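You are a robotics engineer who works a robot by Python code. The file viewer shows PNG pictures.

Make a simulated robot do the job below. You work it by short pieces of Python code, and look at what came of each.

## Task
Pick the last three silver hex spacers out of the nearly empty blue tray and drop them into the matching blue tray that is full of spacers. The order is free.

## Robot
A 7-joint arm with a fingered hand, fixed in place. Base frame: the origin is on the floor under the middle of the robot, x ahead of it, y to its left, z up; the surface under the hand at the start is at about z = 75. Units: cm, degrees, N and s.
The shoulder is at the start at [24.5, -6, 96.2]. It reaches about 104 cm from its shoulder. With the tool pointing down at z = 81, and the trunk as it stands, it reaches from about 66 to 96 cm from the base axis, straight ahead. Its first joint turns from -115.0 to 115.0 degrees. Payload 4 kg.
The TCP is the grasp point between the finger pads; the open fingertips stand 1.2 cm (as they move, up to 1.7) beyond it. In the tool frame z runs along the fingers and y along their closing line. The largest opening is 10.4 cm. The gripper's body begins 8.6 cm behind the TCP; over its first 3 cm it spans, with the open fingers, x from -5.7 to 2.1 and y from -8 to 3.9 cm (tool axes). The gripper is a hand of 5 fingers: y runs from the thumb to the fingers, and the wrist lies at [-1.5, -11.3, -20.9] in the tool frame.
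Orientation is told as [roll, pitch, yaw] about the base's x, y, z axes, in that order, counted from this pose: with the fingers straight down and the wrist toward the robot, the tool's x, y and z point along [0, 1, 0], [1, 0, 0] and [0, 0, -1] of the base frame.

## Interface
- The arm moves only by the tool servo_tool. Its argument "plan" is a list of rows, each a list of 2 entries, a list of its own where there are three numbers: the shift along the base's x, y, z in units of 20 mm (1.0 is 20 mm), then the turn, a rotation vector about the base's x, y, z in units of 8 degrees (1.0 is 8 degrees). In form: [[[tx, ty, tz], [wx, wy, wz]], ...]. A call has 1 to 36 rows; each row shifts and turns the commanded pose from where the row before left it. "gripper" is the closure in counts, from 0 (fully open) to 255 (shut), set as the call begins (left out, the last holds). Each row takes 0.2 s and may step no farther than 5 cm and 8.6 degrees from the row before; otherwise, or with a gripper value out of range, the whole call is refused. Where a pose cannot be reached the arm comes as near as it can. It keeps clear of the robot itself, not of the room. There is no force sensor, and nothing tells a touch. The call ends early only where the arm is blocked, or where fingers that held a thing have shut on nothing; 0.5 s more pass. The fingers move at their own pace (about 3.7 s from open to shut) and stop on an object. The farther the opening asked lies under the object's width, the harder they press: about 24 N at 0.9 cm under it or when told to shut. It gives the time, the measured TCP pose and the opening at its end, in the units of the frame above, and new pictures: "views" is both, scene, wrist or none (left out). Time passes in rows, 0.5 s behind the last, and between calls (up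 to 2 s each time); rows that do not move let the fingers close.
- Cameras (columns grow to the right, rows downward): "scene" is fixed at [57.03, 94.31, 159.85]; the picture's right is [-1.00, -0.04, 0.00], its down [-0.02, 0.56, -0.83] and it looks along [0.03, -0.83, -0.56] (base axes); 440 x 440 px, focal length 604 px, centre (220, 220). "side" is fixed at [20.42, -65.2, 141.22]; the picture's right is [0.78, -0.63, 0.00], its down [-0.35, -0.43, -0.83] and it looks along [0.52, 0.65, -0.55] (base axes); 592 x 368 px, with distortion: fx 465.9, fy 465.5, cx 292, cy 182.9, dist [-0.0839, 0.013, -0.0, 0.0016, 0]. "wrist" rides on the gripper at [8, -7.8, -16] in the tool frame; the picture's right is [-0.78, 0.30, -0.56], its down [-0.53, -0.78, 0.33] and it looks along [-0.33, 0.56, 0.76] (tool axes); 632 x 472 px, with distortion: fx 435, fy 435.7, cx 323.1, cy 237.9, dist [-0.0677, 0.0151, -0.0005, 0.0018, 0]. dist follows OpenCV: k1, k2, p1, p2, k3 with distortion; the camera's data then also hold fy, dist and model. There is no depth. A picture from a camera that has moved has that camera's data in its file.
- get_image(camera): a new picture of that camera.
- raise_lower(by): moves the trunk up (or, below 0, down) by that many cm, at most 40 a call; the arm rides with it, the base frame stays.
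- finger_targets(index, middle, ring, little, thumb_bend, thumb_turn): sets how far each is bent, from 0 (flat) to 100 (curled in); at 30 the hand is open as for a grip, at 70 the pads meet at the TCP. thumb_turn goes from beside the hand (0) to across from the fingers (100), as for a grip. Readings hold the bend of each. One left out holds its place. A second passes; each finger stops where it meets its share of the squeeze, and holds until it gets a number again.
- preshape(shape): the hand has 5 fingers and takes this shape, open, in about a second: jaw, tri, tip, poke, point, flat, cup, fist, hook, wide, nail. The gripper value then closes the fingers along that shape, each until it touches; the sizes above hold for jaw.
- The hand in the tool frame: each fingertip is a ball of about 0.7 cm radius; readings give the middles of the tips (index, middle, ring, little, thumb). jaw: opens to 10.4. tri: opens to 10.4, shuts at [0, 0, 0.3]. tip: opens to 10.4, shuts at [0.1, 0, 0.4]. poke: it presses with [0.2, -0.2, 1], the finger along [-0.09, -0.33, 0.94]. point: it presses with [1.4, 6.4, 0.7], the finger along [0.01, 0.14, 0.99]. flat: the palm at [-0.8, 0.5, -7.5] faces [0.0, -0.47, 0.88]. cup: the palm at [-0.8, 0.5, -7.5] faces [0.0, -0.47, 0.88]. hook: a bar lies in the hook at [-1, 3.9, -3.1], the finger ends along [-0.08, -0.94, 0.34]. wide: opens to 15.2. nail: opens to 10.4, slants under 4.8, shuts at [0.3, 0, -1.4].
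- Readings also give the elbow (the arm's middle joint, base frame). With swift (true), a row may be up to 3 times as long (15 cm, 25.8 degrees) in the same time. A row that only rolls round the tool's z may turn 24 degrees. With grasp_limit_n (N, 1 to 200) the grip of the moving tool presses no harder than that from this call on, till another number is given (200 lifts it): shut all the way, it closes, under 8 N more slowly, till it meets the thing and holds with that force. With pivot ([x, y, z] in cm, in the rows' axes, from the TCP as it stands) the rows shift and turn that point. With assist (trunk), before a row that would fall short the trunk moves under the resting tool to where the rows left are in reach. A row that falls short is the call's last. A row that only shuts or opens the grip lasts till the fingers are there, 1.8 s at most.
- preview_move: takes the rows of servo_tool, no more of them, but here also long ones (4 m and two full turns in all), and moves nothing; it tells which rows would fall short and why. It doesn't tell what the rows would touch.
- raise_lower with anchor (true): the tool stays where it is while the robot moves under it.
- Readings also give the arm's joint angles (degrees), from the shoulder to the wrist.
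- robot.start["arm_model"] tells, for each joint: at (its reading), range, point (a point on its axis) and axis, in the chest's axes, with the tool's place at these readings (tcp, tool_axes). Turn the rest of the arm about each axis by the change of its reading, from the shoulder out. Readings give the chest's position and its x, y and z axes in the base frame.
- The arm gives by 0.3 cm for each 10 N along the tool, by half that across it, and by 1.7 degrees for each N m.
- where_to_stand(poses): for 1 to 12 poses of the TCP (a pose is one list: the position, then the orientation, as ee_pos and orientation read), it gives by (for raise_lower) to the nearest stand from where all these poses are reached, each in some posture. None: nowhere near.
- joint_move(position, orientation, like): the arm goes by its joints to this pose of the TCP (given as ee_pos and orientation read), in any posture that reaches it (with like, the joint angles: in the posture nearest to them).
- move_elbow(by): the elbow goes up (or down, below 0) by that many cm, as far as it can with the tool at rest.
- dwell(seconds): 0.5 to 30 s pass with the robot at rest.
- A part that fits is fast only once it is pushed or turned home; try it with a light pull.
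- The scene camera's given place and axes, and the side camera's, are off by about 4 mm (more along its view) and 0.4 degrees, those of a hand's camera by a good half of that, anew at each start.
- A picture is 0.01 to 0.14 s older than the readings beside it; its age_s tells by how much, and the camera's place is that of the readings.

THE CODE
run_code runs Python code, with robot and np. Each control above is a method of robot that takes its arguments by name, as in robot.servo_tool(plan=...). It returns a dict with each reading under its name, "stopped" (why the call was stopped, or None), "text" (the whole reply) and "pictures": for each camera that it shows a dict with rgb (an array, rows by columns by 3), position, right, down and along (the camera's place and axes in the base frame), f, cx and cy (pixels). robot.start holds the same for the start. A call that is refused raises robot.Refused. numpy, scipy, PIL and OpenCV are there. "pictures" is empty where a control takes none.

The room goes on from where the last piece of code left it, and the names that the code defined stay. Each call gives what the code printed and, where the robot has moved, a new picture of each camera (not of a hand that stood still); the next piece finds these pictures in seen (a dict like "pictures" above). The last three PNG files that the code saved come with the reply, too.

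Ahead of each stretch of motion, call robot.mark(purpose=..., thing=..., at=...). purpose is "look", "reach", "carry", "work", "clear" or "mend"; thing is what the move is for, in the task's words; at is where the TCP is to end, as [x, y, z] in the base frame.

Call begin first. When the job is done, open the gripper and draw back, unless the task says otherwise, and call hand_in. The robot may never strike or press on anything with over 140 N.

Request:
begin()

```text
The code runs in /workdir/runs/start0.
time: 0.0
ee_pos: [65.42, -34.23, 108.65]
orientation: [0.1, 0.0, 0.1]
gripper_width: 10.36
shape: jaw
bend: [30.0, 30.0, 30.0, 30.0, 30.0, 97.0]
fingertips: [[0.55, 5.82, 0.27], [-1.07, 5.96, 0.44], [-2.78, 5.87, 0.0], [-4.38, 5.66, -1.91], [0.01, -5.87, 0.16]]
joint angles: [16.3, 1.5, -29.5, 108.2, -144.0, -48.7, 115.4]
elbow: [28.54, -9.46, 138.73]
trunk travel left (down, up): [-49.7, 41.3]
chest position: [24.61, -0.07, 96.18]
chest axes: [[1.0, -0.0002, -0.0008], [0.0002, 1.0, 0.0006], [0.0008, -0.0006, 1.0]]
at 0 s; pictures: scene, wrist, side
```

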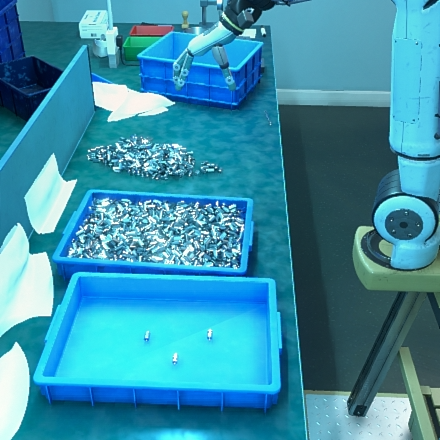

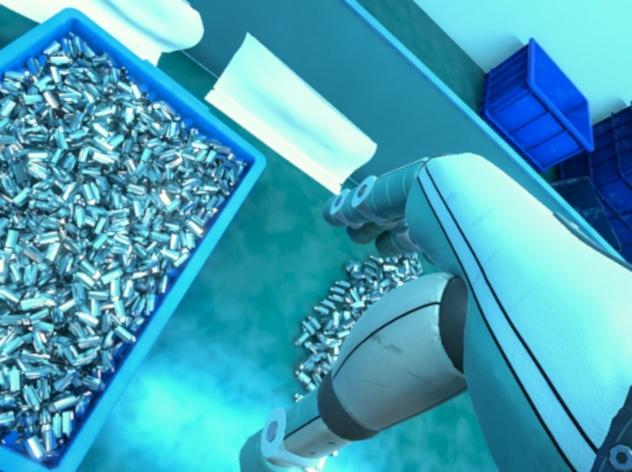

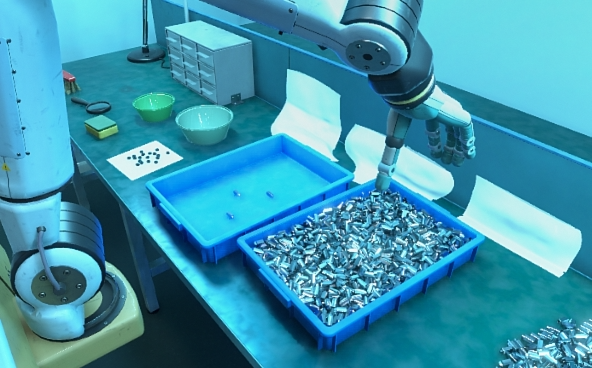

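```python
import cv2, json
from PIL import Image
st=robot.start
print(st.keys())
for k,v in st.items():
    if k not in('pictures',): print(k, v)
for c,p in st['pictures'].items():
    print(c,{k:(v if k!='rgb' else v.shape) for k,v in p.items()})
def crop(p,x0,y0,x1,y1,s,name):
    im=p['rgb'][y0:y1,x0:x1]
    im=cv2.resize(np.ascontiguousarray(im),None,fx=s,fy=s,interpolation=cv2.INTER_CUBIC)
    Image.fromarray(im.astype(np.uint8)).save(name)
crop(st['pictures']['scene'],120,310,240,380,8,'a.png')
crop(st['pictures']['side'],200,170,300,240,10,'b.png')
```

```text
dict_keys(['stopped', 'text', 'time', 'ee_pos', 'orientation', 'gripper_width', 'shape', 'bend', 'fingertips', 'joint angles', 'elbow', 'trunk travel left (down, up)', 'chest position', 'chest axes', 'pictures', 'arm_model'])
stopped None
text time: 0.0
ee_pos: [65.42, -34.23, 108.65]
orientation: [0.1, 0.0, 0.1]
gripper_width: 10.36
shape: jaw
bend: [30.0, 30.0, 30.0, 30.0, 30.0, 97.0]
fingertips: [[0.55, 5.82, 0.27], [-1.07, 5.96, 0.44], [-2.78, 5.87, 0.0], [-4.38, 5.66, -1.91], [0.01, -5.87, 0.16]]
joint angles: [16.3, 1.5, -29.5, 108.2, -144.0, -48.7, 115.4]
elbow: [28.54, -9.46, 138.73]
trunk travel left (down, up): [-49.7, 41.3]
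chest position: [24.61, -0.07, 96.18]
chest axes: [[1.0, -0.0002, -0.0008], [0.0002, 1.0, 0.0006], [0.0008, -0.0006, 1.0]]
time 0.0
ee_pos [65.42, -34.23, 108.65]
orientation [0.1, 0.0, 0.1]
gripper_width 10.36
shape jaw
bend [30.0, 30.0, 30.0, 30.0, 30.0, 97.0]
fingertips [[0.55, 5.82, 0.27], [-1.07, 5.96, 0.44], [-2.78, 5.87, 0.0], [-4.38, 5.66, -1.91], [0.01, -5.87, 0.16]]
joint angles [16.3, 1.5, -29.5, 108.2, -144.0, -48.7, 115.4]
elbow [28.54, -9.46, 138.73]
trunk travel left (down, up) [-49.7, 41.3]
chest position [24.61, -0.07, 96.18]
chest axes [[1.0, -0.0002, -0.0008], [0.0002, 1.0, 0.0006], [0.0008, -0.0006, 1.0]]
arm_model {'at': [16.27, 1.48, -29.5, 108.22, -144.01, -48.65, 115.4], 'range': [[-112.0, 112.0], [-18.0, 155.0], [-147.0, 147.0], [2.0, 147.0], [-164.0, 164.0], [-115.0, 115.0], [-172.0, 172.0]], 'point': [[-0.07, -5.95, -9.94], [-0.08, -5.95, 0.06], [0.23, -6.03, 12.78], [3.73, -9.1, 42.36], [12.57, -18.19, 42.13], [29.32, -35.53, 33.62], [33.53, -35.54, 28.03]], 'axis': [[0.0008, -0.0006, -1.0], [0.2802, 0.9599, -0.0003], [0.024, -0.0067, 0.9997], [0.7164, 0.6976, -0.0125], [0.6548, -0.6785, -0.333], [-0.7211, -0.429, -0.5439], [0.6024, -0.0006, -0.7982]], 'slides': [False, False, False, False, False, False, False], 'tcp': [40.68, -34.05, 12.7], 'tool_axes': [[0.0003, 1.0, -0.0005], [1.0, -0.0003, 0.0007], [0.0007, -0.0005, -1.0]]}
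scene {'position': array([ 57.03,  94.31, 159.85]), 'right': array([-0.9992, -0.0391,  0.    ]), 'down': array([-0.0219,  0.56  , -0.8282]), 'along': array([ 0.0324, -0.8276, -0.5604]), 'f': 604.4, 'cx': 220.0, 'cy': 220.0, 'age_s': 0.032, 'rgb': (440, 440, 3)}
wrist {'position': array([ 57.73, -26.22, 124.59]), 'right': array([ 0.2944, -0.7779,  0.5552]), 'down': array([-0.7772, -0.5329, -0.3345]), 'along': array([ 0.5561, -0.3329, -0.7615]), 'f': 435.0, 'cx': 323.1, 'cy': 237.9, 'fy': 435.7, 'dist': array([-0.0677,  0.0151, -0.0005,  0.0018,  0.    ]), 'model': 'radial', 'age_s': 0.044, 'rgb': (472, 632, 3)}
side {'position': array([ 20.42, -65.2 , 141.22]), 'right': array([ 0.7803, -0.6253,  0.    ]), 'down': array([-0.3464, -0.4323, -0.8326]), 'along': array([ 0.5206,  0.6497, -0.5539]), 'f': 465.9, 'cx': 292.0, 'cy': 182.9, 'fy': 465.5, 'dist': array([-0.0839,  0.013 , -0.    ,  0.0016,  0.    ]), 'model': 'radial', 'age_s': 0.031, 'rgb': (368, 592, 3)}
at 0 s; pictures: a.png, b.png
```

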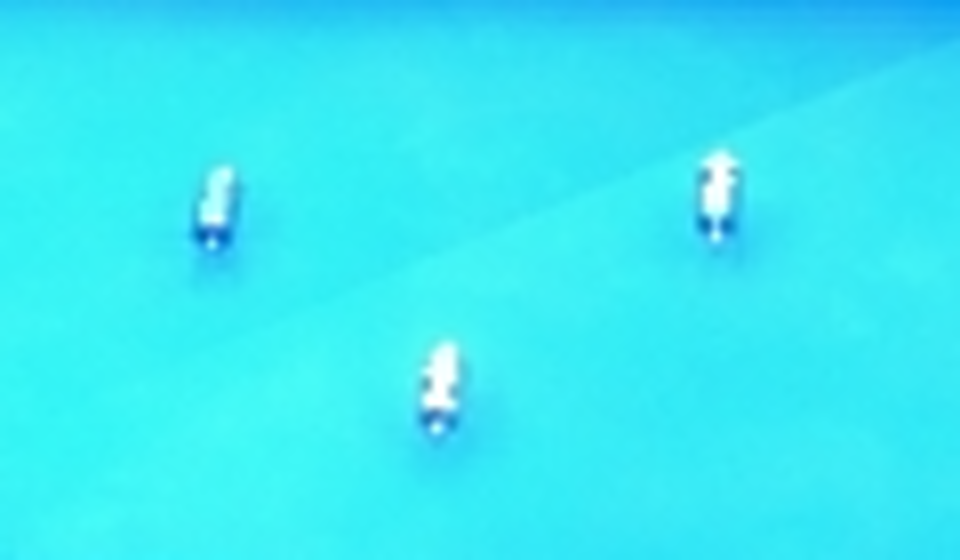

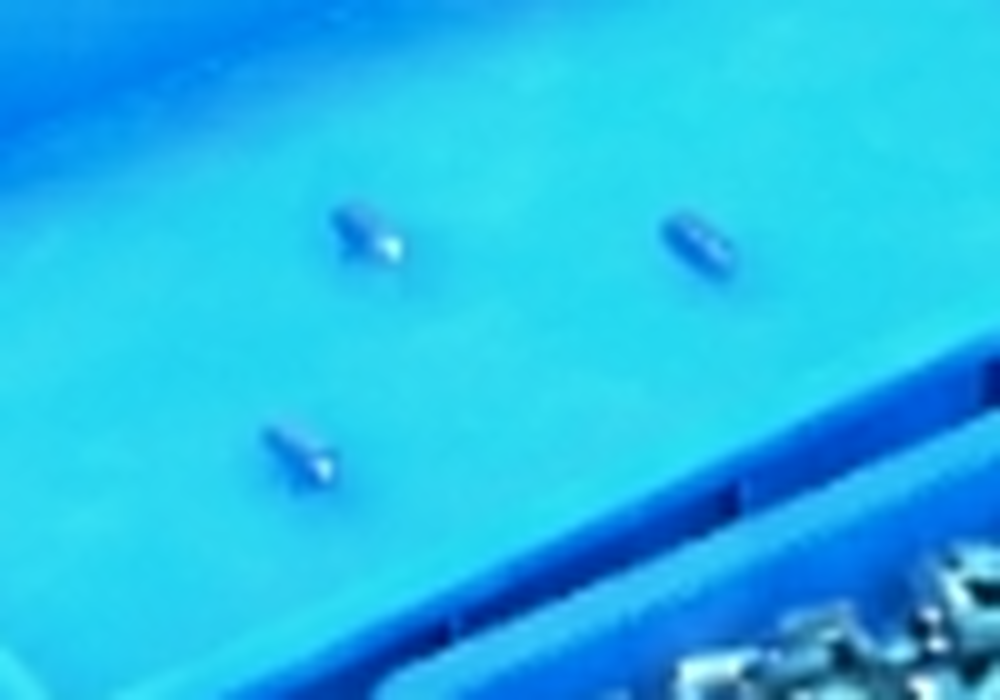

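```python
def ray(p,u,v):
    K=np.array([[p['f'],0,p['cx']],[0,p.get('fy',p['f']),p['cy']],[0,0,1]])
    d=np.array(p.get('dist',np.zeros(5)),float)
    n=cv2.undistortPoints(np.array([[[u,v]]],float),K,d)[0,0]
    r=np.array(p['right'])*n[0]+np.array(p['down'])*n[1]+np.array(p['along'])
    return np.array(p['position'],float), r/np.linalg.norm(r)
def onz(p,u,v,z):
    o,r=ray(p,u,v); return o+r*(z-o[2])/r[2]
def proj(p,X):
    X=np.atleast_2d(np.array(X,float))-p['position']
    c=np.stack([X@p['right'],X@p['down'],X@p['along']],1)
    K=np.array([[p['f'],0,p['cx']],[0,p.get('fy',p['f']),p['cy']],[0,0,1]])
    d=np.array(p.get('dist',np.zeros(5)),float)
    return cv2.projectPoints(c,np.zeros(3),np.zeros(3),K,d)[0][:,0]
def tri(obs):
    A=np.zeros((3,3));b=np.zeros(3);R=[]
    for p,u,v in obs:
        o,r=ray(p,u,v);M=np.eye(3)-np.outer(r,r);A+=M;b+=M@o;R.append((o,M))
    X=np.linalg.solve(A,b)
    return X,[round(float(np.linalg.norm(M@(X-o))),2) for o,M in R]
np.set_printoptions(precision=2,suppress=True)
S=st['pictures']['scene'];D=st['pictures']['side']
def sc(x,y): return 120+(x+.5)/8-.5,310+(y+.5)/8-.5
def sd(x,y): return 200+(x+.5)/10-.5,170+(y+.5)/10-.5
for a,b in [((216,208),(700,245)),((440,388),(368,235)),((718,196),(302,455))]:
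    print(tri([(S,*sc(*a)),(D,*sd(*b))]), onz(S,*sc(*a),75.7), onz(D,*sd(*b),75.7))
crop(S,20,170,300,420,4,'a.png')
crop(D,130,120,500,360,3,'b.png')
```

```text
(array([74.42, 10.87, 76.03]), [0.06, 0.06]) [74.55 10.51 75.7 ] [74.62 11.24 75.7 ]
(array([68.41, 16.39, 75.96]), [0.1, 0.1]) [68.54 16.09 75.7 ] [68.48 16.7  75.7 ]
(array([62.35,  9.91, 75.94]), [0.07, 0.07]) [62.42  9.63 75.7 ] [62.43 10.18 75.7 ]
at 0 s; pictures: a.png, b.png
```

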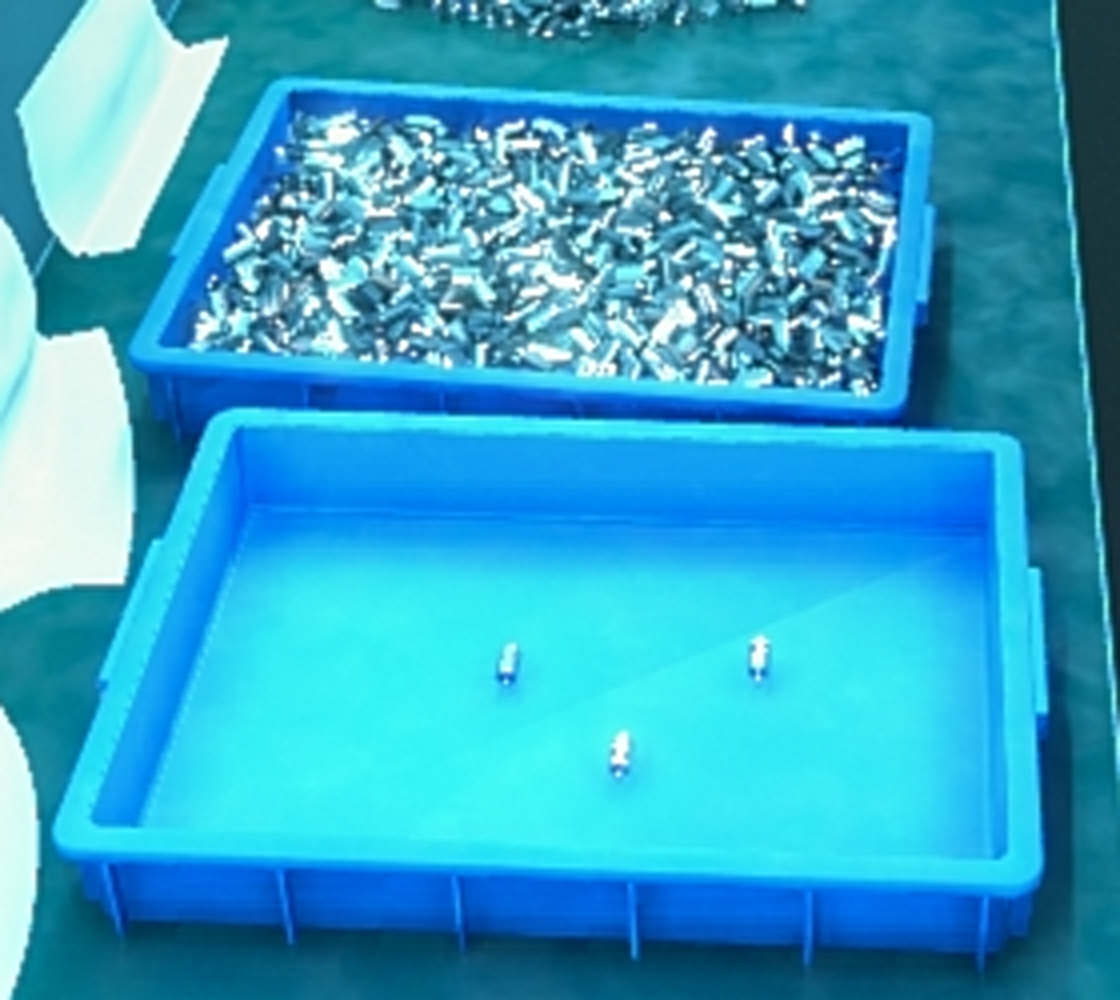

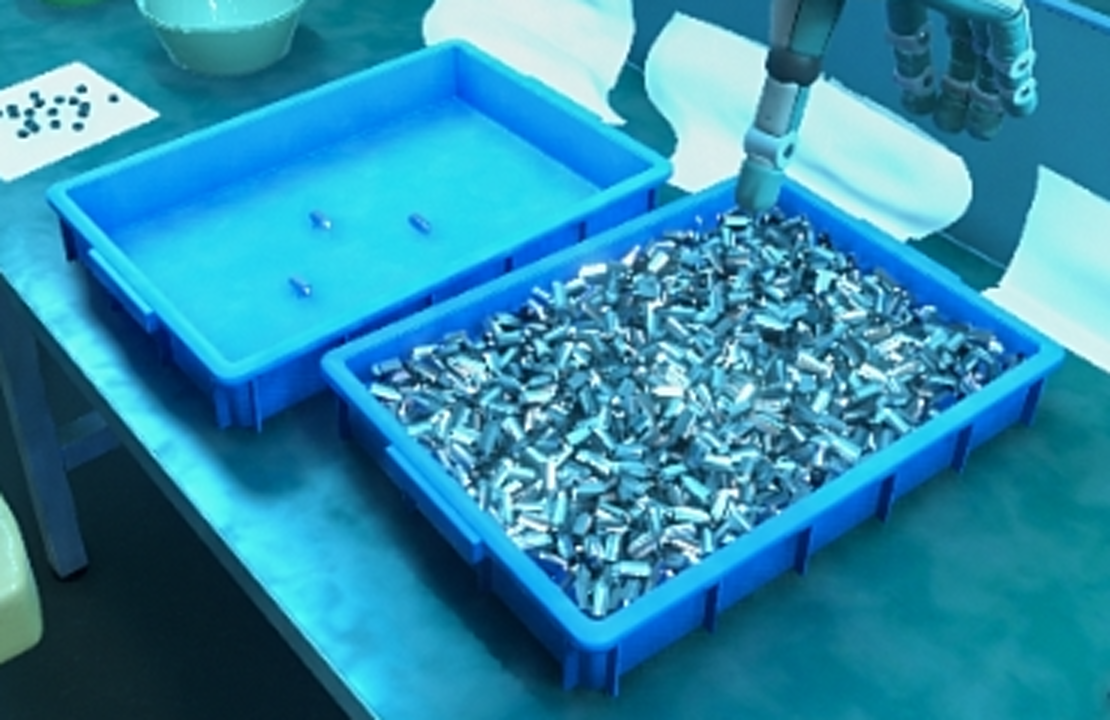

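```python
def sc2(x,y): return 20+(x+.5)/4-.5,170+(y+.5)/4-.5
def sd2(x,y): return 130+(x+.5)/3-.5,120+(y+.5)/3-.5
for a,b in [((218,410),(672,165)),((1018,436),(228,380)),((1040,882),(45,192)),((55,845),(457,38)),((275,80),(1066,352)),((932,115),(600,648)),((905,410),(320,358))]:
    print(tri([(S,*sc2(*a)),(D,*sd2(*b))]))
# ends of spacers
for a,b in [((222,168),(210,245)),((447,345),(435,428)),((720,152),(716,236))]:
    A=onz(S,*sc(*a),76);B=onz(S,*sc(*b),76);d=B-A;print(A,B,np.linalg.norm(d),np.degrees(np.arctan2(d[1],d[0])))
for a,b in [((728,268),(672,222)),((396,252),(340,212)),((328,472),(272,432))]:
    A=onz(D,*sd(*a),76);B=onz(D,*sd(*b),76);d=B-A;print(A,B,np.linalg.norm(d),np.degrees(np.arctan2(d[1],d[0])))
print(robot.where_to_stand(poses=[[74.4,10.9,77,0,0,0],[68.4,16.4,77,0,0,0],[62.4,9.9,77,0,0,0],[70,-18,86,0,0,0],[62.4,9.9,90,0,0,0]])['text'])
p0=np.array(st['ee_pos'])
for t in [[62.4,9.9,77],[68.4,16.4,77],[74.4,10.9,77]]:
    t=np.array(t)
    print(robot.preview_move(plan=[[list((t+[0,0,12]-p0)/2),[0,0,0]],[[0,0,-6],[0,0,0]]])['text'])
```

```text
(array([90.67, -1.28, 81.29]), [0.14, 0.14])
(array([49.86, -1.4 , 80.95]), [0.13, 0.13])
(array([49.85, 27.16, 80.79]), [0.03, 0.03])
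(array([90.81, 27.07, 81.03]), [0.04, 0.04])
(array([ 95.05, -34.18,  81.08]), [0.11, 0.11])
(array([ 54.18, -32.13,  81.01]), [0.27, 0.27])
(array([55.67, -3.31, 80.97]), [0.19, 0.19])
[74.53  9.45 76.  ] [74.46 12.04 76.  ] 2.5870069050230797 91.59132604102645
[68.47 15.03 76.  ] [68.49 17.6  76.  ] 2.566426434137142 89.59351235596148
[62.44  8.43 76.  ] [62.38 11.27 76.  ] 2.839486973846817 91.12598605618594
[74.32  9.68 76.  ] [74.42 12.11 76.  ] 2.433698061547224 87.74283132318739
[68.4  15.28 76.  ] [68.27 17.59 76.  ] 2.312677952897037 93.33758035575553
[62.36  8.92 76.  ] [62.16 11.   76.  ] 2.093120341692242 95.42661661239008
by: -10.0
would fall short: row 2 (row 2: joint 4 at its end (1 is at the shoulder); short by 4.0 cm and 0.0 degrees; the last pose is in reach with the trunk moved by 5.0 cm; with assist the robot looks for a place from which the rows are in reach)
fingertips at the last pose, as now bent (base frame): [[68.1, 10.6, 76.8], [68.2, 8.9, 76.7], [68.2, 7.2, 77.1], [68.0, 5.7, 79.0], [56.4, 10.0, 76.9]]
every row is in reach
fingertips at the last pose, as now bent (base frame): [[74.1, 17.1, 76.8], [74.2, 15.4, 76.7], [74.2, 13.7, 77.1], [74.0, 12.2, 79.0], [62.4, 16.5, 76.9]]
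every row is in reach
fingertips at the last pose, as now bent (base frame): [[80.1, 11.6, 76.8], [80.2, 9.9, 76.7], [80.2, 8.2, 77.1], [80.0, 6.7, 79.0], [68.4, 11.0, 76.9]]
at 0 s; pictures: scene, wrist, side
```

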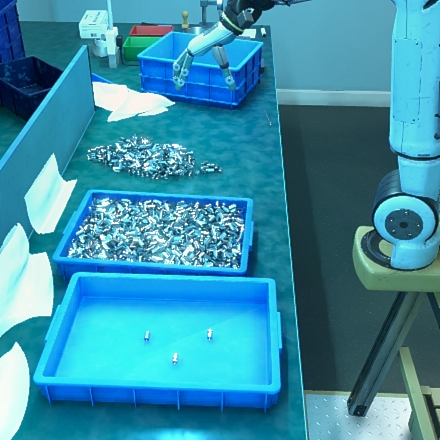

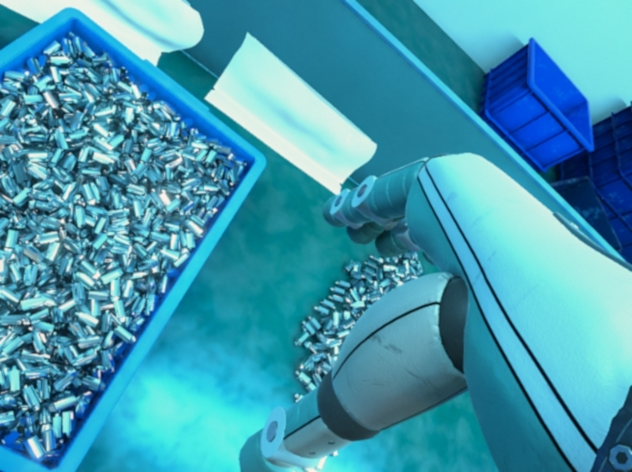

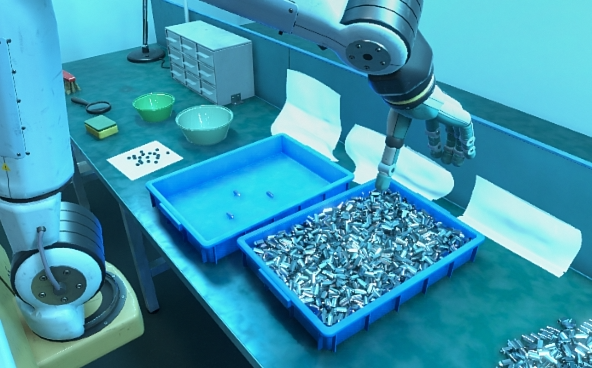

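```python
for x in [63,62,61,60,59,58]:
    print(x,robot.where_to_stand(poses=[[74.4,10.9,76.5,0,0,0],[68.4,16.4,76.5,0,0,0],[x,9.9,76.5,0,0,0],[72,-15,86,0,0,0],[x,9.9,88,0,0,0],[x,9.9,82,0,0,0],[66,-2,88,0,0,0]])['text'])
print(robot.where_to_stand(poses=[[62.4,9.9,76.5,0,0,0]]))
```

```text
63 by: 0.0
62 by: 10.0
61 by: -20.0
60 by: -20.0
59 by: -20.0
58 by: -20.0
{'stopped': None, 'text': 'by: -10.0', 'by': -10.0, 'pictures': {}}
at 0 s; pictures: scene, wrist, side
```

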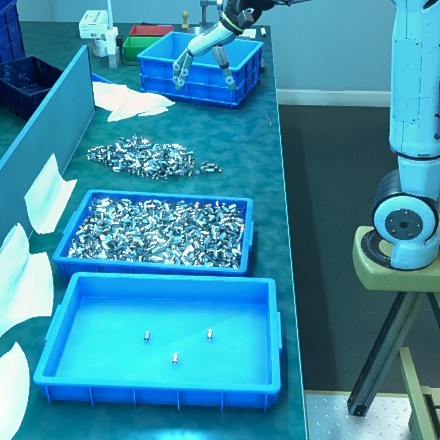

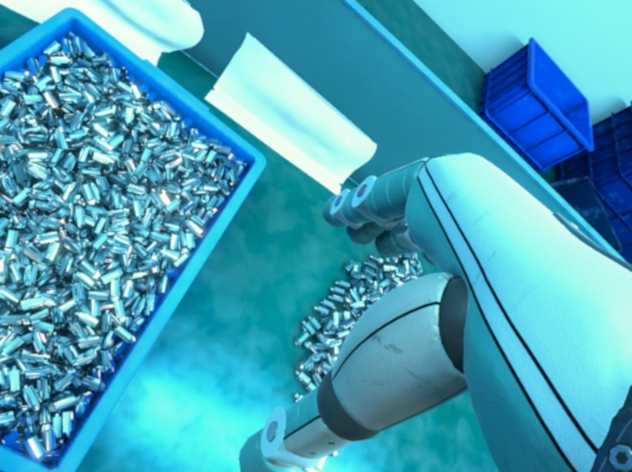

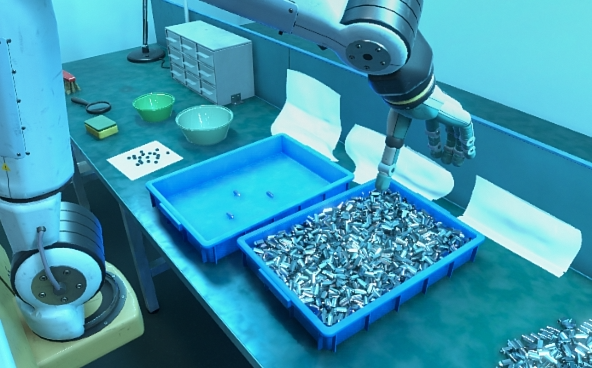

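```python
from scipy.spatial.transform import Rotation as Rot
from scipy.optimize import least_squares
am=st['arm_model']
def fk(q):
    R=np.eye(3);t=np.zeros(3);pts=[]
    for i in range(7):
        p=np.array(am['point'][i]);a=np.array(am['axis'][i]);a/=np.linalg.norm(a)
        pts.append(R@p+t)
        Ri=Rot.from_rotvec(a*np.radians(q[i]-am['at'][i])).as_matrix()
        t=R@(p-Ri@p)+t;R=R@Ri
    return R@np.array(am['tcp'])+t,R@np.array(am['tool_axes']).T,np.array(pts)
R0=np.array([[0,1,0],[1,0,0],[0,0,-1.]]).T
rng=np.array(am['range'])
def ik(P,R,dz,q0,lim=True):
    c=np.array(st['chest position'])+[0,0,dz]
    def f(q):
        p,Rq,_=fk(q)
        return np.r_[p+c-P,np.degrees(Rot.from_matrix(Rq@R.T).as_rotvec())*.5,(q-q0)*0.003]
    r=least_squares(f,q0,bounds=(rng[:,0]-30,rng[:,1]+30))
    return r.x,np.linalg.norm(r.fun[:6])
for dz in [15,10,0,-10,-15,-20]:
    q=np.array(am['at'])
    for P in [[70,-15,90],[74.4,10.9,77],[68.4,16.4,77],[62.4,9.9,77],[62.4,9.9,87],[66,-1,88],[72,-15,86]]:
        q,e=ik(np.array(P),R0,dz,q);print(dz,P,q.round(0),round(e,2))
```

```text
15 [70, -15, 90] [-27.  41. -52. 139. -53. -46.  51.] 0.01
15 [74.4, 10.9, 77] [-56.  61. -40. 126. -18. -32.  62.] 0.0
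15 [68.4, 16.4, 77] [-68.  61. -40. 131. -10. -30.  64.] 0.0
15 [62.4, 9.9, 77] [-68.  63. -40. 143.  -9. -44.  62.] 0.0
15 [62.4, 9.9, 87] [-72.  44. -49. 148. -16. -32.  58.] 0.0
15 [66, -1, 88] [-53.  44. -53. 148. -32. -42.  53.] 0.0
15 [72, -15, 86] [-28.  52. -53. 136. -49. -52.  54.] 0.0
10 [70, -15, 90] [-27.  30. -51. 139. -61. -35.  54.] 0.01
10 [74.4, 10.9, 77] [-58.  54. -43. 128. -24. -28.  64.] 0.0
10 [68.4, 16.4, 77] [-71.  54. -44. 133. -16. -26.  66.] 0.0
10 [62.4, 9.9, 77] [-71.  55. -46. 146. -15. -39.  63.] 0.0
10 [62.4, 9.9, 87] [-78.  35. -57. 148. -22. -23.  58.] 0.0
10 [66, -1, 88] [-57.  33. -58. 147. -39. -32.  54.] 0.0
10 [72, -15, 86] [-30.  42. -55. 136. -56. -45.  57.] 0.0
0 [70, -15, 90] [   5.    7.  -13.  134. -103.  -12.   90.] 0.01
0 [74.4, 10.9, 77] [-63.  41. -51. 130. -44. -18.  77.] 0.01
0 [68.4, 16.4, 77] [-78.  40. -54. 134. -37. -15.  79.] 0.0
0 [62.4, 9.9, 77] [-83.  41. -63. 148. -34. -27.  72.] 0.0
0 [62.4, 9.9, 87] [-99.  18. -79. 144. -39.  -3.  67.] 0.0
0 [66, -1, 88] [-74.  10. -72. 144. -56.  -7.  64.] 0.0
0 [72, -15, 86] [-38.  27. -64. 134. -79. -33.  74.] 0.0
-10 [70, -15, 90] [   4.   -2.  -13.  126. -154.  -22.  142.] 0.0
-10 [74.4, 10.9, 77] [-14.  17.   9. 127. -85.  15. 102.] 0.01
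-10 [68.4, 16.4, 77] [-21.  14.  13. 132. -85.  22. 111.] 0.0
-10 [62.4, 9.9, 77] [-18.   5.  11. 144. -99.  18. 122.] 0.0
-10 [62.4, 9.9, 87] [-31.  -7.  -2. 137. -46.  24.  67.] 0.01
-10 [66, -1, 88] [-36.  -9. -27. 136. -31.  18.  35.] 0.0
-10 [72, -15, 86] [ -7.   4. -24. 127.  41.  18. -52.] 0.02
-15 [70, -15, 90] [   8.   -5.   -9.  121. -161.  -30.  150.] 0.0
-15 [74.4, 10.9, 77] [ -69.   18.  -54.  124. -166.  -10.  188.] 0.01
-15 [68.4, 16.4, 77] [ -95.   21.  -72.  129. -166.  -12.  197.] 0.0
-15 [62.4, 9.9, 77] [-121.   16. -101.  141. -168.   -8.  193.] 0.0
-15 [62.4, 9.9, 87] [-139.   23. -126.  132. -162.  -27.  184.] 0.0
-15 [66, -1, 88] [-141.   15. -142.  130. -160.  -26.  166.] 0.0
-15 [72, -15, 86] [-134.    0. -150.  123. -155.  -24.  144.] 0.0
-20 [70, -15, 90] [  10.   -7.   -6.  115. -165.  -37.  154.] 0.0
-20 [74.4, 10.9, 77] [ -74.   13.  -58.  121. -183.  -17.  202.] 0.01
-20 [68.4, 16.4, 77] [-105.   18.  -84.  125. -173.  -19.  202.] 0.0
-20 [62.4, 9.9, 77] [-135.   19. -118.  137. -166.  -17.  190.] 0.0
-20 [62.4, 9.9, 87] [-142.   25. -131.  126. -162.  -35.  183.] 0.0
-20 [66, -1, 88] [-142.   18. -145.  124. -161.  -34.  166.] 0.0
-20 [72, -15, 86] [-136.    3. -154.  117. -157.  -32.  147.] 0.0
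at 0 s; pictures: none, as the robot has not moved
```

```python
robot.mark(purpose="reach",thing="nearest silver hex spacer in the nearly empty blue tray",at=[62.4,9.7,83])
r=robot.raise_lower(by=-15);print(r['text'])
r=robot.preshape(shape='nail');print(r['text'])
p0=np.array(r['ee_pos'])
t=np.array([62.4,9.7,77])
print(robot.preview_move(plan=[[list((t+[0,0,10]-p0)/2),[0,0,0]],[[0,0,-5],[0,0,0]]])['text'])
```

```text
time: 2.5
ee_pos: [65.42, -34.21, 93.67]
orientation: [0.2, 0.0, 0.1]
gripper_width: 10.36
shape: jaw
bend: [30.0, 30.0, 30.0, 30.0, 30.0, 97.0]
fingertips: [[0.55, 5.82, 0.27], [-1.07, 5.96, 0.44], [-2.78, 5.87, 0.0], [-4.38, 5.66, -1.91], [0.01, -5.87, 0.16]]
joint angles: [20.4, -1.3, -27.1, 110.9, -144.9, -49.2, 114.0]
elbow: [29.02, -8.67, 123.83]
trunk travel left (down, up): [-34.7, 56.3]
chest position: [27.32, -0.05, 81.13]
chest axes: [[1.0, 0.0, -0.0009], [0.0, 1.0, 0.0006], [0.0009, -0.0006, 1.0]]
time: 3.5
ee_pos: [65.39, -34.19, 93.7]
orientation: [0.2, 0.0, 0.1]
gripper_width: 9.75
shape: nail
bend: [31.0, 92.0, 93.0, 92.0, 33.0, 97.0]
fingertips: [[-0.05, 5.8, 0.23], [-0.86, -0.21, -4.61], [-2.63, -0.75, -5.3], [-3.64, -0.94, -5.53], [0.01, -5.87, 0.16]]
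joint angles: [20.4, -1.4, -27.1, 111.0, -145.0, -49.2, 114.1]
elbow: [29.02, -8.67, 123.83]
trunk travel left (down, up): [-34.7, 56.3]
chest position: [27.32, -0.05, 81.13]
chest axes: [[1.0, 0.0, -0.0009], [0.0, 1.0, 0.0005], [0.0009, -0.0005, 1.0]]
would fall short: row 1, 2 (row 1: joint 2 at its end (1 is at the shoulder); short by 23.7 cm and 0.0 degrees; another posture of the arm reaches the last pose; with assist the robot looks for a place from which the rows are in reach)
fingertips at the last pose, as now bent (base frame): [[68.1, 9.8, 76.9], [61.9, 8.9, 81.8], [61.6, 7.3, 82.6], [61.4, 6.2, 83.0], [56.3, 9.8, 76.9]]
at 4 s; pictures: scene, wrist, side
```

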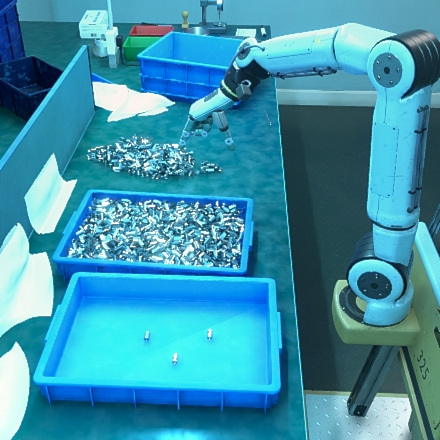

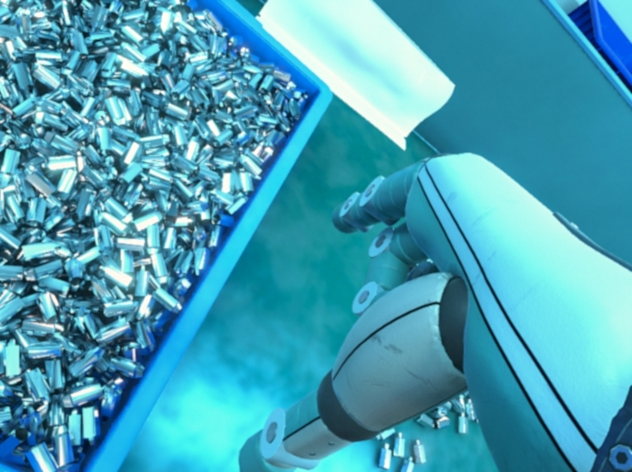

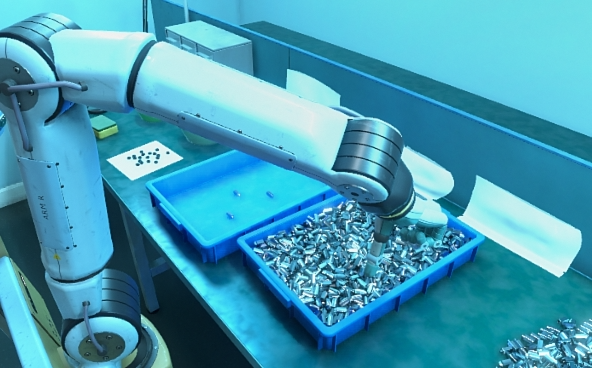

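```python
def prev(pts,p0=None):
    p=np.array(r['ee_pos']) if p0 is None else np.array(p0);plan=[]
    for t in pts:
        t=np.array(t,float);plan.append([list((t-p)/2),[0,0,0]]);p=t
    print(pts,robot.preview_move(plan=plan)['text'].split('\n')[0])
prev([[72,-5,87],[62.4,9.7,82],[62.4,9.7,77]])
prev([[68,-2,86],[62.4,9.7,81],[62.4,9.7,77]])
prev([[74.4,10.9,85],[74.4,10.9,77]])
prev([[68.4,16.4,85],[68.4,16.4,77]])
def manifold(P,chest,R=R0):
    out=[]
    for j1 in range(-110,111,10):
      sols=[]
      for q0 in ([j1,0,j1+20,130,-140,-30,120],[j1,0,j1+20,130,-40,20,40],[j1,0,j1+20,130,40,20,-40],[j1,0,j1+20,130,140,-20,-120]):
        q0=np.array(q0,float)
        def f(x):
            p,Rq,_=fk(np.r_[j1,x])
            return np.r_[p+chest-P,np.degrees(Rot.from_matrix(Rq@R.T).as_rotvec())*.5]
        s=least_squares(f,q0[1:]);q=np.r_[j1,(s.x+180)%360-180]
        if s.cost<1e-3 and not any(np.abs(q-k).max()<1 for k in sols):
            sols.append(q);m=np.minimum(q-rng[:,0],rng[:,1]-q).min()
            if m>-3: print(q.round(0),round(m,1),(fk(q)[2][3]+chest).round(0))
ch=np.array(r['chest position'])
for P in [[62.4,9.7,77],[70,-12,86]]:
    print(P);manifold(np.array(P),ch)
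```

```text
[[72, -5, 87], [62.4, 9.7, 82], [62.4, 9.7, 77]] would fall short: row 2, 3 (row 2: joint 2, 7 at its end (1 is at the shoulder); short by 7.0 cm and 0.0 degrees; another posture of the arm reaches the last pose; with assist the robot looks for a place from which the rows are in reach)
[[68, -2, 86], [62.4, 9.7, 81], [62.4, 9.7, 77]] would fall short: row 2, 3 (row 2: joint 2, 7 at its end (1 is at the shoulder); short by 7.0 cm and 1.0 degrees; another posture of the arm reaches the last pose; with assist the robot looks for a place from which the rows are in reach)
[[74.4, 10.9, 85], [74.4, 10.9, 77]] would fall short: row 1, 2 (row 1: joint 2, 7 at its end (1 is at the shoulder); short by 2.5 cm and 1.0 degrees; another posture of the arm reaches the last pose; with assist the robot looks for a place from which the rows are in reach)
[[68.4, 16.4, 85], [68.4, 16.4, 77]] would fall short: row 1, 2 (row 1: joint 2, 7 at its end (1 is at the shoulder); short by 12.9 cm and 0.0 degrees; another posture of the arm reaches the last pose; with assist the robot looks for a place from which the rows are in reach)
[62.4, 9.7, 77]
[-110.   53. -111.  144.  -98.  -44.  128.] 2.0 [ 19.  26. 108.]
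[-110.   53. -111.  144.   82.   44.  -52.] 2.0 [ 19.  26. 108.]
[-110.  -19.  -69.  144.   99.  -39.  -77.] -0.9 [ 35. -16. 122.]
[-100.  -13.  -63.  144.  -78.   32.  100.] 2.5 [ 32. -13. 123.]
[-100.  -13.  -63.  144.  102.  -32.  -80.] 2.6 [ 32. -13. 123.]
[-90. -10. -55. 144. -75.  28.  98.] 2.5 [ 30. -11. 123.]
[-90. -10. -55. 144. 105. -28. -82.] 2.6 [ 30. -11. 123.]
[-80.  -8. -46. 144. -73.  26.  97.] 2.5 [ 30.  -9. 124.]
[-80.  -8. -46. 144. 107. -26. -83.] 2.6 [ 30.  -9. 124.]
[-70.  -7. -37. 144. -72.  24.  96.] 2.5 [ 29.  -8. 124.]
[-70.  -7. -37. 144. 108. -24. -84.] 2.6 [ 29.  -8. 124.]
[-60.  -6. -28. 144. -71.  22.  94.] 2.5 [ 28.  -8. 124.]
[-60.  -6. -28. 144. 109. -22. -86.] 2.6 [ 28.  -8. 124.]
[-50.  -5. -18. 144. -69.  21.  93.] 2.5 [ 28.  -7. 124.]
[-50.  -5. -18. 144. 111. -21. -87.] 2.6 [ 28.  -7. 124.]
[-40.  -5.  -9. 144. -68.  20.  92.] 2.5 [ 28.  -6. 124.]
[-40.  -5.  -9. 144. 112. -20. -88.] 2.6 [ 28.  -6. 124.]
[-30.  -5.   1. 144. -67.  19.  91.] 2.5 [ 27.  -6. 124.]
[-30.  -5.   1. 144. 113. -19. -89.] 2.6 [ 27.  -6. 124.]
[-20.  -5.  10. 144. -66.  19.  90.] 2.5 [ 27.  -5. 124.]
[-20.  -5.  10. 144. 114. -19. -90.] 2.6 [ 27.  -5. 124.]
[-10.  -6.  20. 144. -64.  18.  88.] 2.5 [ 27.  -5. 124.]
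[-10.  -6.  20. 144. 116. -18. -92.] 2.6 [ 27.  -5. 124.]
[  0.  -6.  29. 144. -62.  16.  87.] 2.5 [ 26.  -4. 124.]
[  0.  -6.  29. 144. 118. -16. -93.] 2.6 [ 26.  -4. 124.]
[ 10.  -7.  38. 144. -59.  15.  84.] 2.5 [ 26.  -3. 124.]
[ 10.  -7.  38. 144. 121. -15. -96.] 2.6 [ 26.  -3. 124.]
[ 20.  -8.  48. 144. -55.  14.  80.] 2.5 [ 25.  -2. 124.]
[  20.   -8.   48.  144.  125.  -14. -100.] 2.6 [ 25.  -2. 124.]
[  30.  -10.   56.  144.  133.  -11. -108.] 2.6 [ 24.  -1. 123.]
[ 30. -10.  56. 144. -47.  11.  72.] 2.5 [ 24.  -1. 123.]
[  40.  -13.   64.  144.  154.   -9. -129.] 2.6 [ 23.   2. 123.]
[ 40. -13.  64. 144. -26.   9.  51.] 2.5 [ 23.   2. 123.]
[ 50. -20.  70. 144.  29.   9.  -3.] -2.3 [ 21.   7. 121.]
[ 70.  19. 111. 144.  99. -39. -77.] 2.6 [ 35. -16. 122.]
[ 80.  13. 117. 144. -78.  32. 100.] 2.6 [ 32. -13. 123.]
[ 80.  13. 117. 144. 102. -32. -80.] 2.6 [ 32. -13. 123.]
[ 90.  10. 125. 144. -75.  28.  98.] 2.6 [ 30. -11. 123.]
[ 90.  10. 125. 144. 105. -28. -82.] 2.6 [ 30. -11. 123.]
[100.   8. 134. 144. -73.  26.  97.] 2.6 [ 30.  -9. 124.]
[100.   8. 134. 144. 107. -26. -83.] 2.6 [ 30.  -9. 124.]
[110.   7. 143. 144. -72.  24.  96.] 2.0 [ 29.  -8. 124.]
[110.   7. 143. 144. 108. -24. -84.] 2.0 [ 29.  -8. 124.]
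[70, -12, 86]
[-110.   12. -130.  130. -135.  -29.  127.] 2.0 [ 28.   1. 123.]
[-110.   12. -130.  130.   45.   29.  -53.] 2.0 [ 28.   1. 123.]
[-100.   16. -123.  130. -128.  -32.  122.] 12.0 [ 29.   4. 123.]
[-100.   16. -123.  130.   52.   32.  -58.] 12.0 [ 29.   4. 123.]
[ -90.   21. -117.  130. -120.  -38.  115.] 17.0 [ 31.   8. 121.]
[ -60.  -19.  -61.  130.  147.  -25. -159.] -1.1 [ 24. -18. 122.]
[-60. -19. -61. 130. -33.  25.  21.] -1.1 [ 24. -18. 122.]
[ -50.  -14.  -55.  130.  161.  -22. -173.] -0.8 [ 24. -14. 123.]
[-50. -14. -55. 130. -19.  22.   7.] 3.6 [ 24. -14. 123.]
[-40. -12. -47. 130.  -8.  21.  -3.] 6.4 [ 25. -12. 123.]
[-30. -10. -39. 130.   0.  21. -11.] 8.1 [ 25. -10. 123.]
[-20.  -9. -30. 130.   7.  21. -17.] 9.2 [ 25.  -9. 124.]
[-10.  -8. -21. 130.  12.  22. -22.] 9.9 [ 25.  -8. 124.]
[   0.   -8.  -12.  130. -164.  -22.  154.] 0.2 [ 25.  -7. 124.]
[  0.  -8. -12. 130.  16.  22. -26.] 10.4 [ 25.  -7. 124.]
[  10.   -7.   -3.  130. -160.  -22.  151.] 4.1 [ 26.  -6. 124.]
[ 10.  -7.  -3. 130.  20.  22. -29.] 10.5 [ 26.  -6. 124.]
[  20.   -8.    6.  130. -156.  -23.  147.] 7.7 [ 26.  -5. 124.]
[ 20.  -8.   6. 130.  24.  23. -33.] 10.5 [ 26.  -5. 124.]
[  30.   -8.   15.  130. -153.  -24.  144.] 10.2 [ 26.  -4. 124.]
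[ 30.  -8.  15. 130.  27.  24. -36.] 10.3 [ 26.  -4. 124.]
[  40.   -8.   24.  130. -149.  -24.  140.] 9.8 [ 26.  -3. 124.]
[ 40.  -8.  24. 130.  31.  24. -40.] 9.8 [ 26.  -3. 124.]
[  50.   -9.   33.  130. -145.  -25.  137.] 8.9 [ 27.  -2. 124.]
[ 50.  -9.  33. 130.  35.  25. -43.] 8.9 [ 27.  -2. 124.]
[  60.  -10.   42.  130. -140.  -27.  132.] 7.7 [ 27.  -1. 123.]
[ 60. -10.  42. 130.  40.  27. -48.] 7.7 [ 27.  -1. 123.]
[  70.  -12.   50.  130. -135.  -29.  127.] 5.6 [ 28.   1. 123.]
[ 70. -12.  50. 130.  45.  29. -53.] 5.6 [ 28.   1. 123.]
[  80.  -16.   57.  130. -128.  -32.  122.] 2.4 [ 29.   4. 123.]
[ 80. -16.  57. 130.  52.  32. -58.] 2.4 [ 29.   4. 123.]
[ 80.  69. 123. 130. -84.  80.  60.] 17.0 [ 37. -44.  99.]
[  80.   69.  123.  130.   96.  -80. -120.] 17.0 [ 37. -44.  99.]
[ 90.  54. 117. 130. -76.  61.  56.] 17.0 [ 31. -39. 108.]
[  90.   54.  117.  130.  104.  -61. -124.] 17.0 [ 31. -39. 108.]
[ 100.   39.  114.  130.  115.  -43. -131.] 12.0 [ 26. -31. 115.]
[100.  39. 114. 130. -65.  43.  49.] 12.0 [ 26. -31. 115.]
[ 110.   27.  115.  130.  130.  -31. -144.] 2.0 [ 25. -24. 120.]
[110.  27. 115. 130. -50.  31.  36.] 2.0 [ 25. -24. 120.]
at 7 s; pictures: scene, wrist, side
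```

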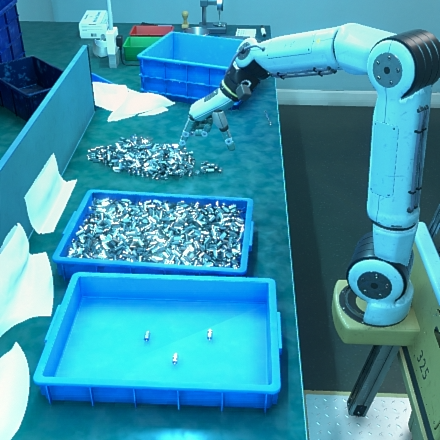

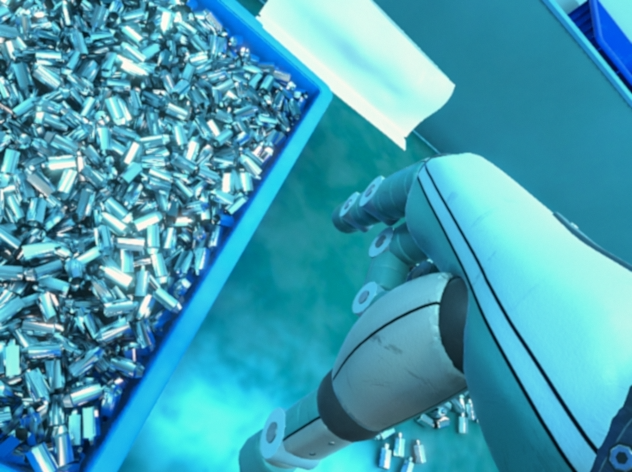

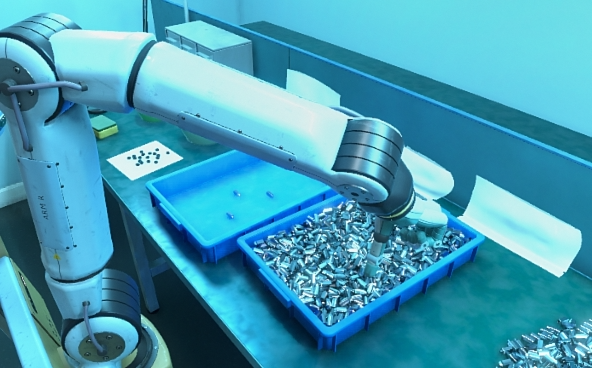

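```python
def ik2(P,q0,chest,R=R0):
    q0=np.array(q0,float)
    def f(q):
        p,Rq,_=fk(q)
        return np.r_[p+chest-P,np.degrees(Rot.from_matrix(Rq@R.T).as_rotvec())*.5,(q-q0)*0.001,(q[2]-q0[2])*.05]
    return least_squares(f,q0).x
qn=np.array(r['joint angles'])
for P in [[62.4,9.7,80],[62.4,9.7,84],[62.4,9.7,88],[64,9.7,88],[66,-2,87],[68.4,16.4,77],[74.4,10.9,77],[74.4,10.9,86],[72,-14,85],[75,-14,85]]:
    print(P,ik2(np.array(P),[-25,-10,3,138,-45,28,70],ch).round(0))
qe=ik2(np.array([63,9.7,87]),[-25,-10,0,138,-45,28,70],ch);print(qe)
for s in np.linspace(0,1,11):
    p,Rq,pts=fk(qn+(qe-qn)*s)
    tips=np.array(r['fingertips'])@Rq.T+p+ch
    print(round(s,1),(p+ch).round(1),np.degrees(Rot.from_matrix(Rq@R0.T).as_rotvec()).round(0),tips[:,2].min().round(1))
```

```text
[62.4, 9.7, 80] [-28.  -9.   3. 142. -52.  22.  76.]
[62.4, 9.7, 84] [-27. -12.   3. 138. -40.  27.  62.]
[62.4, 9.7, 88] [-27. -15.   3. 133. -32.  33.  53.]
[64, 9.7, 88] [-26. -13.   3. 132. -32.  32.  51.]
[66, -2, 87] [ -2. -15.   3. 135.  -5.  23.   9.]
[68.4, 16.4, 77] [-32.   6.   3. 132. -64.  23.  91.]
[74.4, 10.9, 77] [-20.   9.   3. 128. -59.  17.  77.]
[74.4, 10.9, 86] [-20.   1.   3. 121. -32.  27.  48.]
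[72, -14, 85] [ 19.  -3.   3. 128.  27.  22. -38.]
[75, -14, 85] [ 18.   0.   3. 124.  24.  22. -34.]
[-30.16 -13.89  -0.   134.01 -35.04  31.7   55.73]
0.0 [ 65.2 -34.1  93.8] [ 0.  0. -0.] 93.6
0.1 [ 71.3 -29.3  95.4] [ -1. -10.   3.] 94.2
0.2 [ 75.8 -24.2  96.9] [ -1. -18.   5.] 95.0
0.3 [ 78.9 -19.2  98.2] [ -0. -24.   5.] 95.7
0.4 [ 80.5 -14.4  98.8] [  0. -27.   3.] 95.9
0.5 [80.9 -9.8 98.5] [  1. -29.   1.] 95.6
0.6 [79.9 -5.4 97.4] [  2. -27.  -1.] 94.6
0.7 [77.7 -1.2 95.4] [  2. -23.  -2.] 93.0
0.8 [74.1  2.8 92.8] [  2. -17.  -3.] 91.0
0.9 [69.2  6.5 89.9] [ 1. -9. -2.] 88.8
1.0 [63.   9.7 87. ] [-0. -0. -0.] 86.8
at 7 s; pictures: none, as the robot has not moved
```

```python
robot.mark(purpose="reach",thing="nearest silver hex spacer in the nearly empty blue tray",at=[62.6,9.8,86.5])
r=robot.joint_move(position=[62.6,9.8,86.5],orientation=[0,0,0],like=[-30,-14,0,134,-35,32,56]);print(r['text'])
prev([[62.4,9.7,76.5],[62.4,9.7,82],[66,4,86],[72,-14,86],[72,0,86],[68.4,16.4,82],[68.4,16.4,76.5],[68.4,16.4,82],[70,4,86],[72,-14,86],[74.4,10.9,85],[74.4,10.9,76.5]])
```

```text
time: 12.0
ee_pos: [62.76, 9.7, 86.39]
orientation: [0.1, 0.1, 0.0]
gripper_width: 9.75
shape: nail
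bend: [31.0, 93.0, 95.0, 96.0, 30.0, 97.0]
fingertips: [[-0.05, 5.8, 0.23], [-0.8, -0.38, -4.72], [-2.49, -0.69, -5.52], [-3.6, -0.86, -6.24], [0.01, -6.04, 0.21]]
joint angles: [-29.3, -14.1, 1.1, 134.8, -35.2, 31.2, 56.5]
elbow: [21.52, -9.17, 123.18]
trunk travel left (down, up): [-34.7, 56.3]
chest position: [27.33, -0.16, 81.15]
chest axes: [[1.0, 0.0, -0.0009], [0.0, 1.0, 0.0001], [0.0009, -0.0001, 1.0]]
[[62.4, 9.7, 76.5], [62.4, 9.7, 82], [66, 4, 86], [72, -14, 86], [72, 0, 86], [68.4, 16.4, 82], [68.4, 16.4, 76.5], [68.4, 16.4, 82], [70, 4, 86], [72, -14, 86], [74.4, 10.9, 85], [74.4, 10.9, 76.5]] every row is in reach
at 13 s; pictures: scene, wrist, side
```

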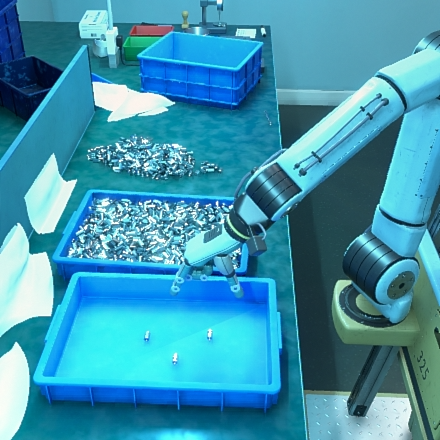

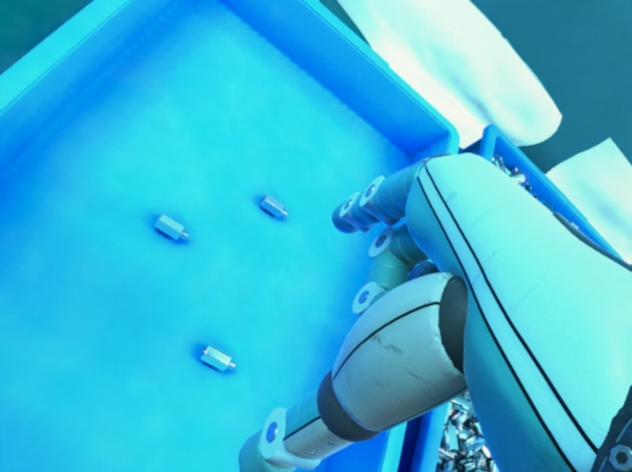

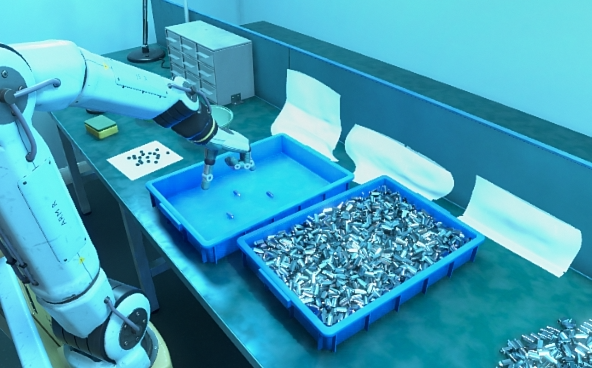

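```python
W1=seen['wrist'];S1=seen['scene'];D1=seen['side']
print({k:v for k,v in W1.items() if k!='rgb'})
def crops(p,cs,h,s,name):
    ims=[cv2.resize(np.ascontiguousarray(p['rgb'][y-h:y+h,x-h:x+h]),None,fx=s,fy=s,interpolation=cv2.INTER_CUBIC) for x,y in cs]
    Image.fromarray(np.hstack(ims).astype(np.uint8)).save(name)
crops(W1,[(217,358),(171,228),(273,207)],25,10,'a.png')
for c in [(217,358),(170,227),(272,207)]: print(onz(W1,*c,75.9),onz(W1,*c,75.6))
```

```text
{'position': array([ 54.73,  17.71, 102.53]), 'right': array([ 0.3 , -0.78,  0.55]), 'down': array([-0.78, -0.53, -0.33]), 'along': array([ 0.55, -0.33, -0.76]), 'f': 435.0, 'cx': 323.1, 'cy': 237.9, 'fy': 435.7, 'dist': array([-0.07,  0.02, -0.  ,  0.  ,  0.  ]), 'model': 'radial', 'age_s': 0.028}
[61.83  9.99 75.9 ] [61.91  9.9  75.6 ]
[67.83 16.57 75.9 ] [67.98 16.55 75.6 ]
[73.74 11.05 75.9 ] [73.96 10.97 75.6 ]
at 13 s; pictures: a.png
```

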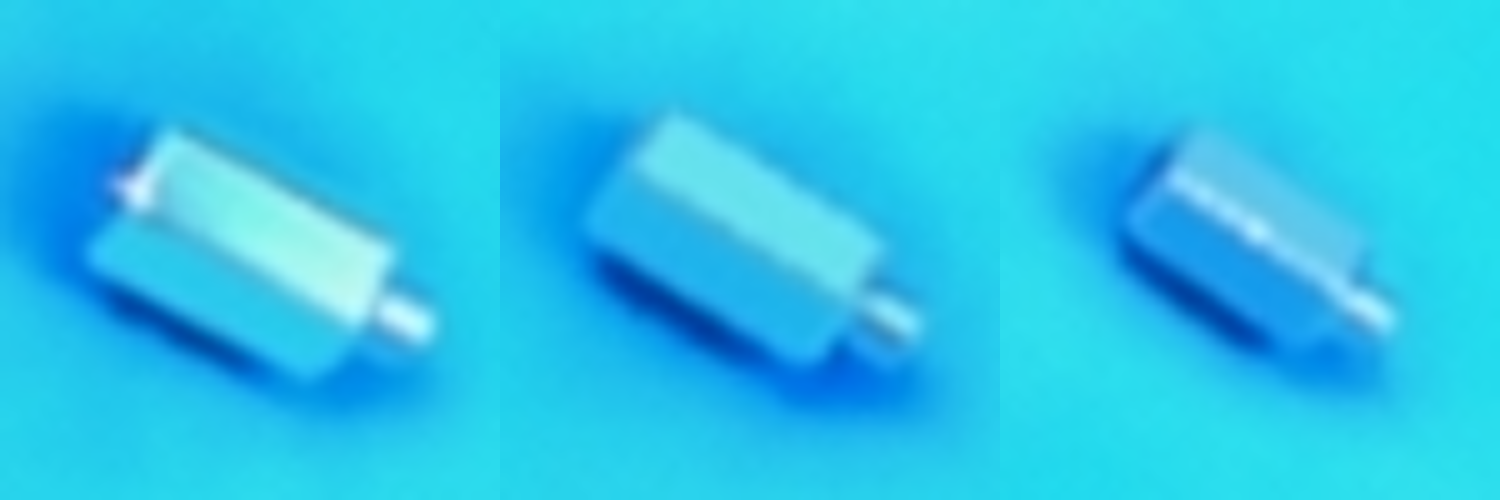

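```python
def cw(c,x,y,h=25,s=10): return c[0]-h+(x%(2*h*s)+.5)/s-.5,c[1]-h+(y+.5)/s-.5
for c,pts in [((217,358),[(172,128),(395,250),(360,330),(135,205),(85,255),(312,385)]),((171,228),[(672,108),(885,245),(850,300),(630,165),(582,228),(805,368)]),((273,207),[(1195,122),(1368,245),(1338,290),(1168,172),(1125,222),(1295,352)])]:
    P=[onz(W1,*cw(c,*p),76.3 if i<4 else 75.85) for i,p in enumerate(pts)]
    print(np.array(P));d=P[0]+P[3]+P[4]-P[1]-P[2]-P[5];print(np.mean(P[:4],0),np.degrees(np.arctan2(d[1],d[0])),np.linalg.norm(d)/3)
def Rt(r): return Rot.from_euler('xyz',r['orientation'],degrees=True).as_matrix()@R0
def tips(r): return np.array(r['fingertips'])@Rt(r).T+np.array(r['ee_pos'])
def overlay(p,r,box,s,name,extra=[]):
    x0,y0,x1,y1=box
    im=cv2.resize(np.ascontiguousarray(p['rgb'][y0:y1,x0:x1]),None,fx=s,fy=s,interpolation=cv2.INTER_CUBIC)
    for X,rad in [(t,.7) for t in tips(r)[[0,4]]]+[(e,.1) for e in extra]:
        u,v=proj(p,X)[0];z=(np.array(X)-p['position'])@p['along']
        cv2.circle(im,(int((u-x0+.5)*s),int((v-y0+.5)*s)),int(rad*p['f']/z*s),(255,0,0),1)
    Image.fromarray(im).save(name)
overlay(S1,r,(160,250,260,345),10,'a.png')
overlay(D1,r,(185,140,285,230),10,'b.png')
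overlay(W1,r,(180,160,440,472),3,'c.png')
```

```text
[[62.17 10.92 76.3 ]
 [62.15  9.29 76.3 ]
 [61.61  9.29 76.3 ]
 [61.65 10.92 76.3 ]
 [61.36 10.95 75.85]
 [61.29  9.28 75.85]]
[61.9 10.1 76.3] 88.43714880355084 1.6419434819758543
[[68.18 17.42 76.3 ]
 [68.16 15.84 76.3 ]
 [67.69 15.84 76.3 ]
 [67.68 17.44 76.3 ]
 [67.35 17.47 75.85]
 [67.33 15.83 75.85]]
[67.93 16.63 76.3 ] 89.55135378965254 1.6082173425494883
[[74.21 11.94 76.3 ]
 [74.19 10.31 76.3 ]
 [73.68 10.37 76.3 ]
 [73.68 11.95 76.3 ]
 [73.4  11.97 75.85]
 [73.29 10.35 75.85]]
[73.94 11.15 76.3 ] 88.32480752711881 1.6123418595561823
at 13 s; pictures: a.png, b.png, c.png
```

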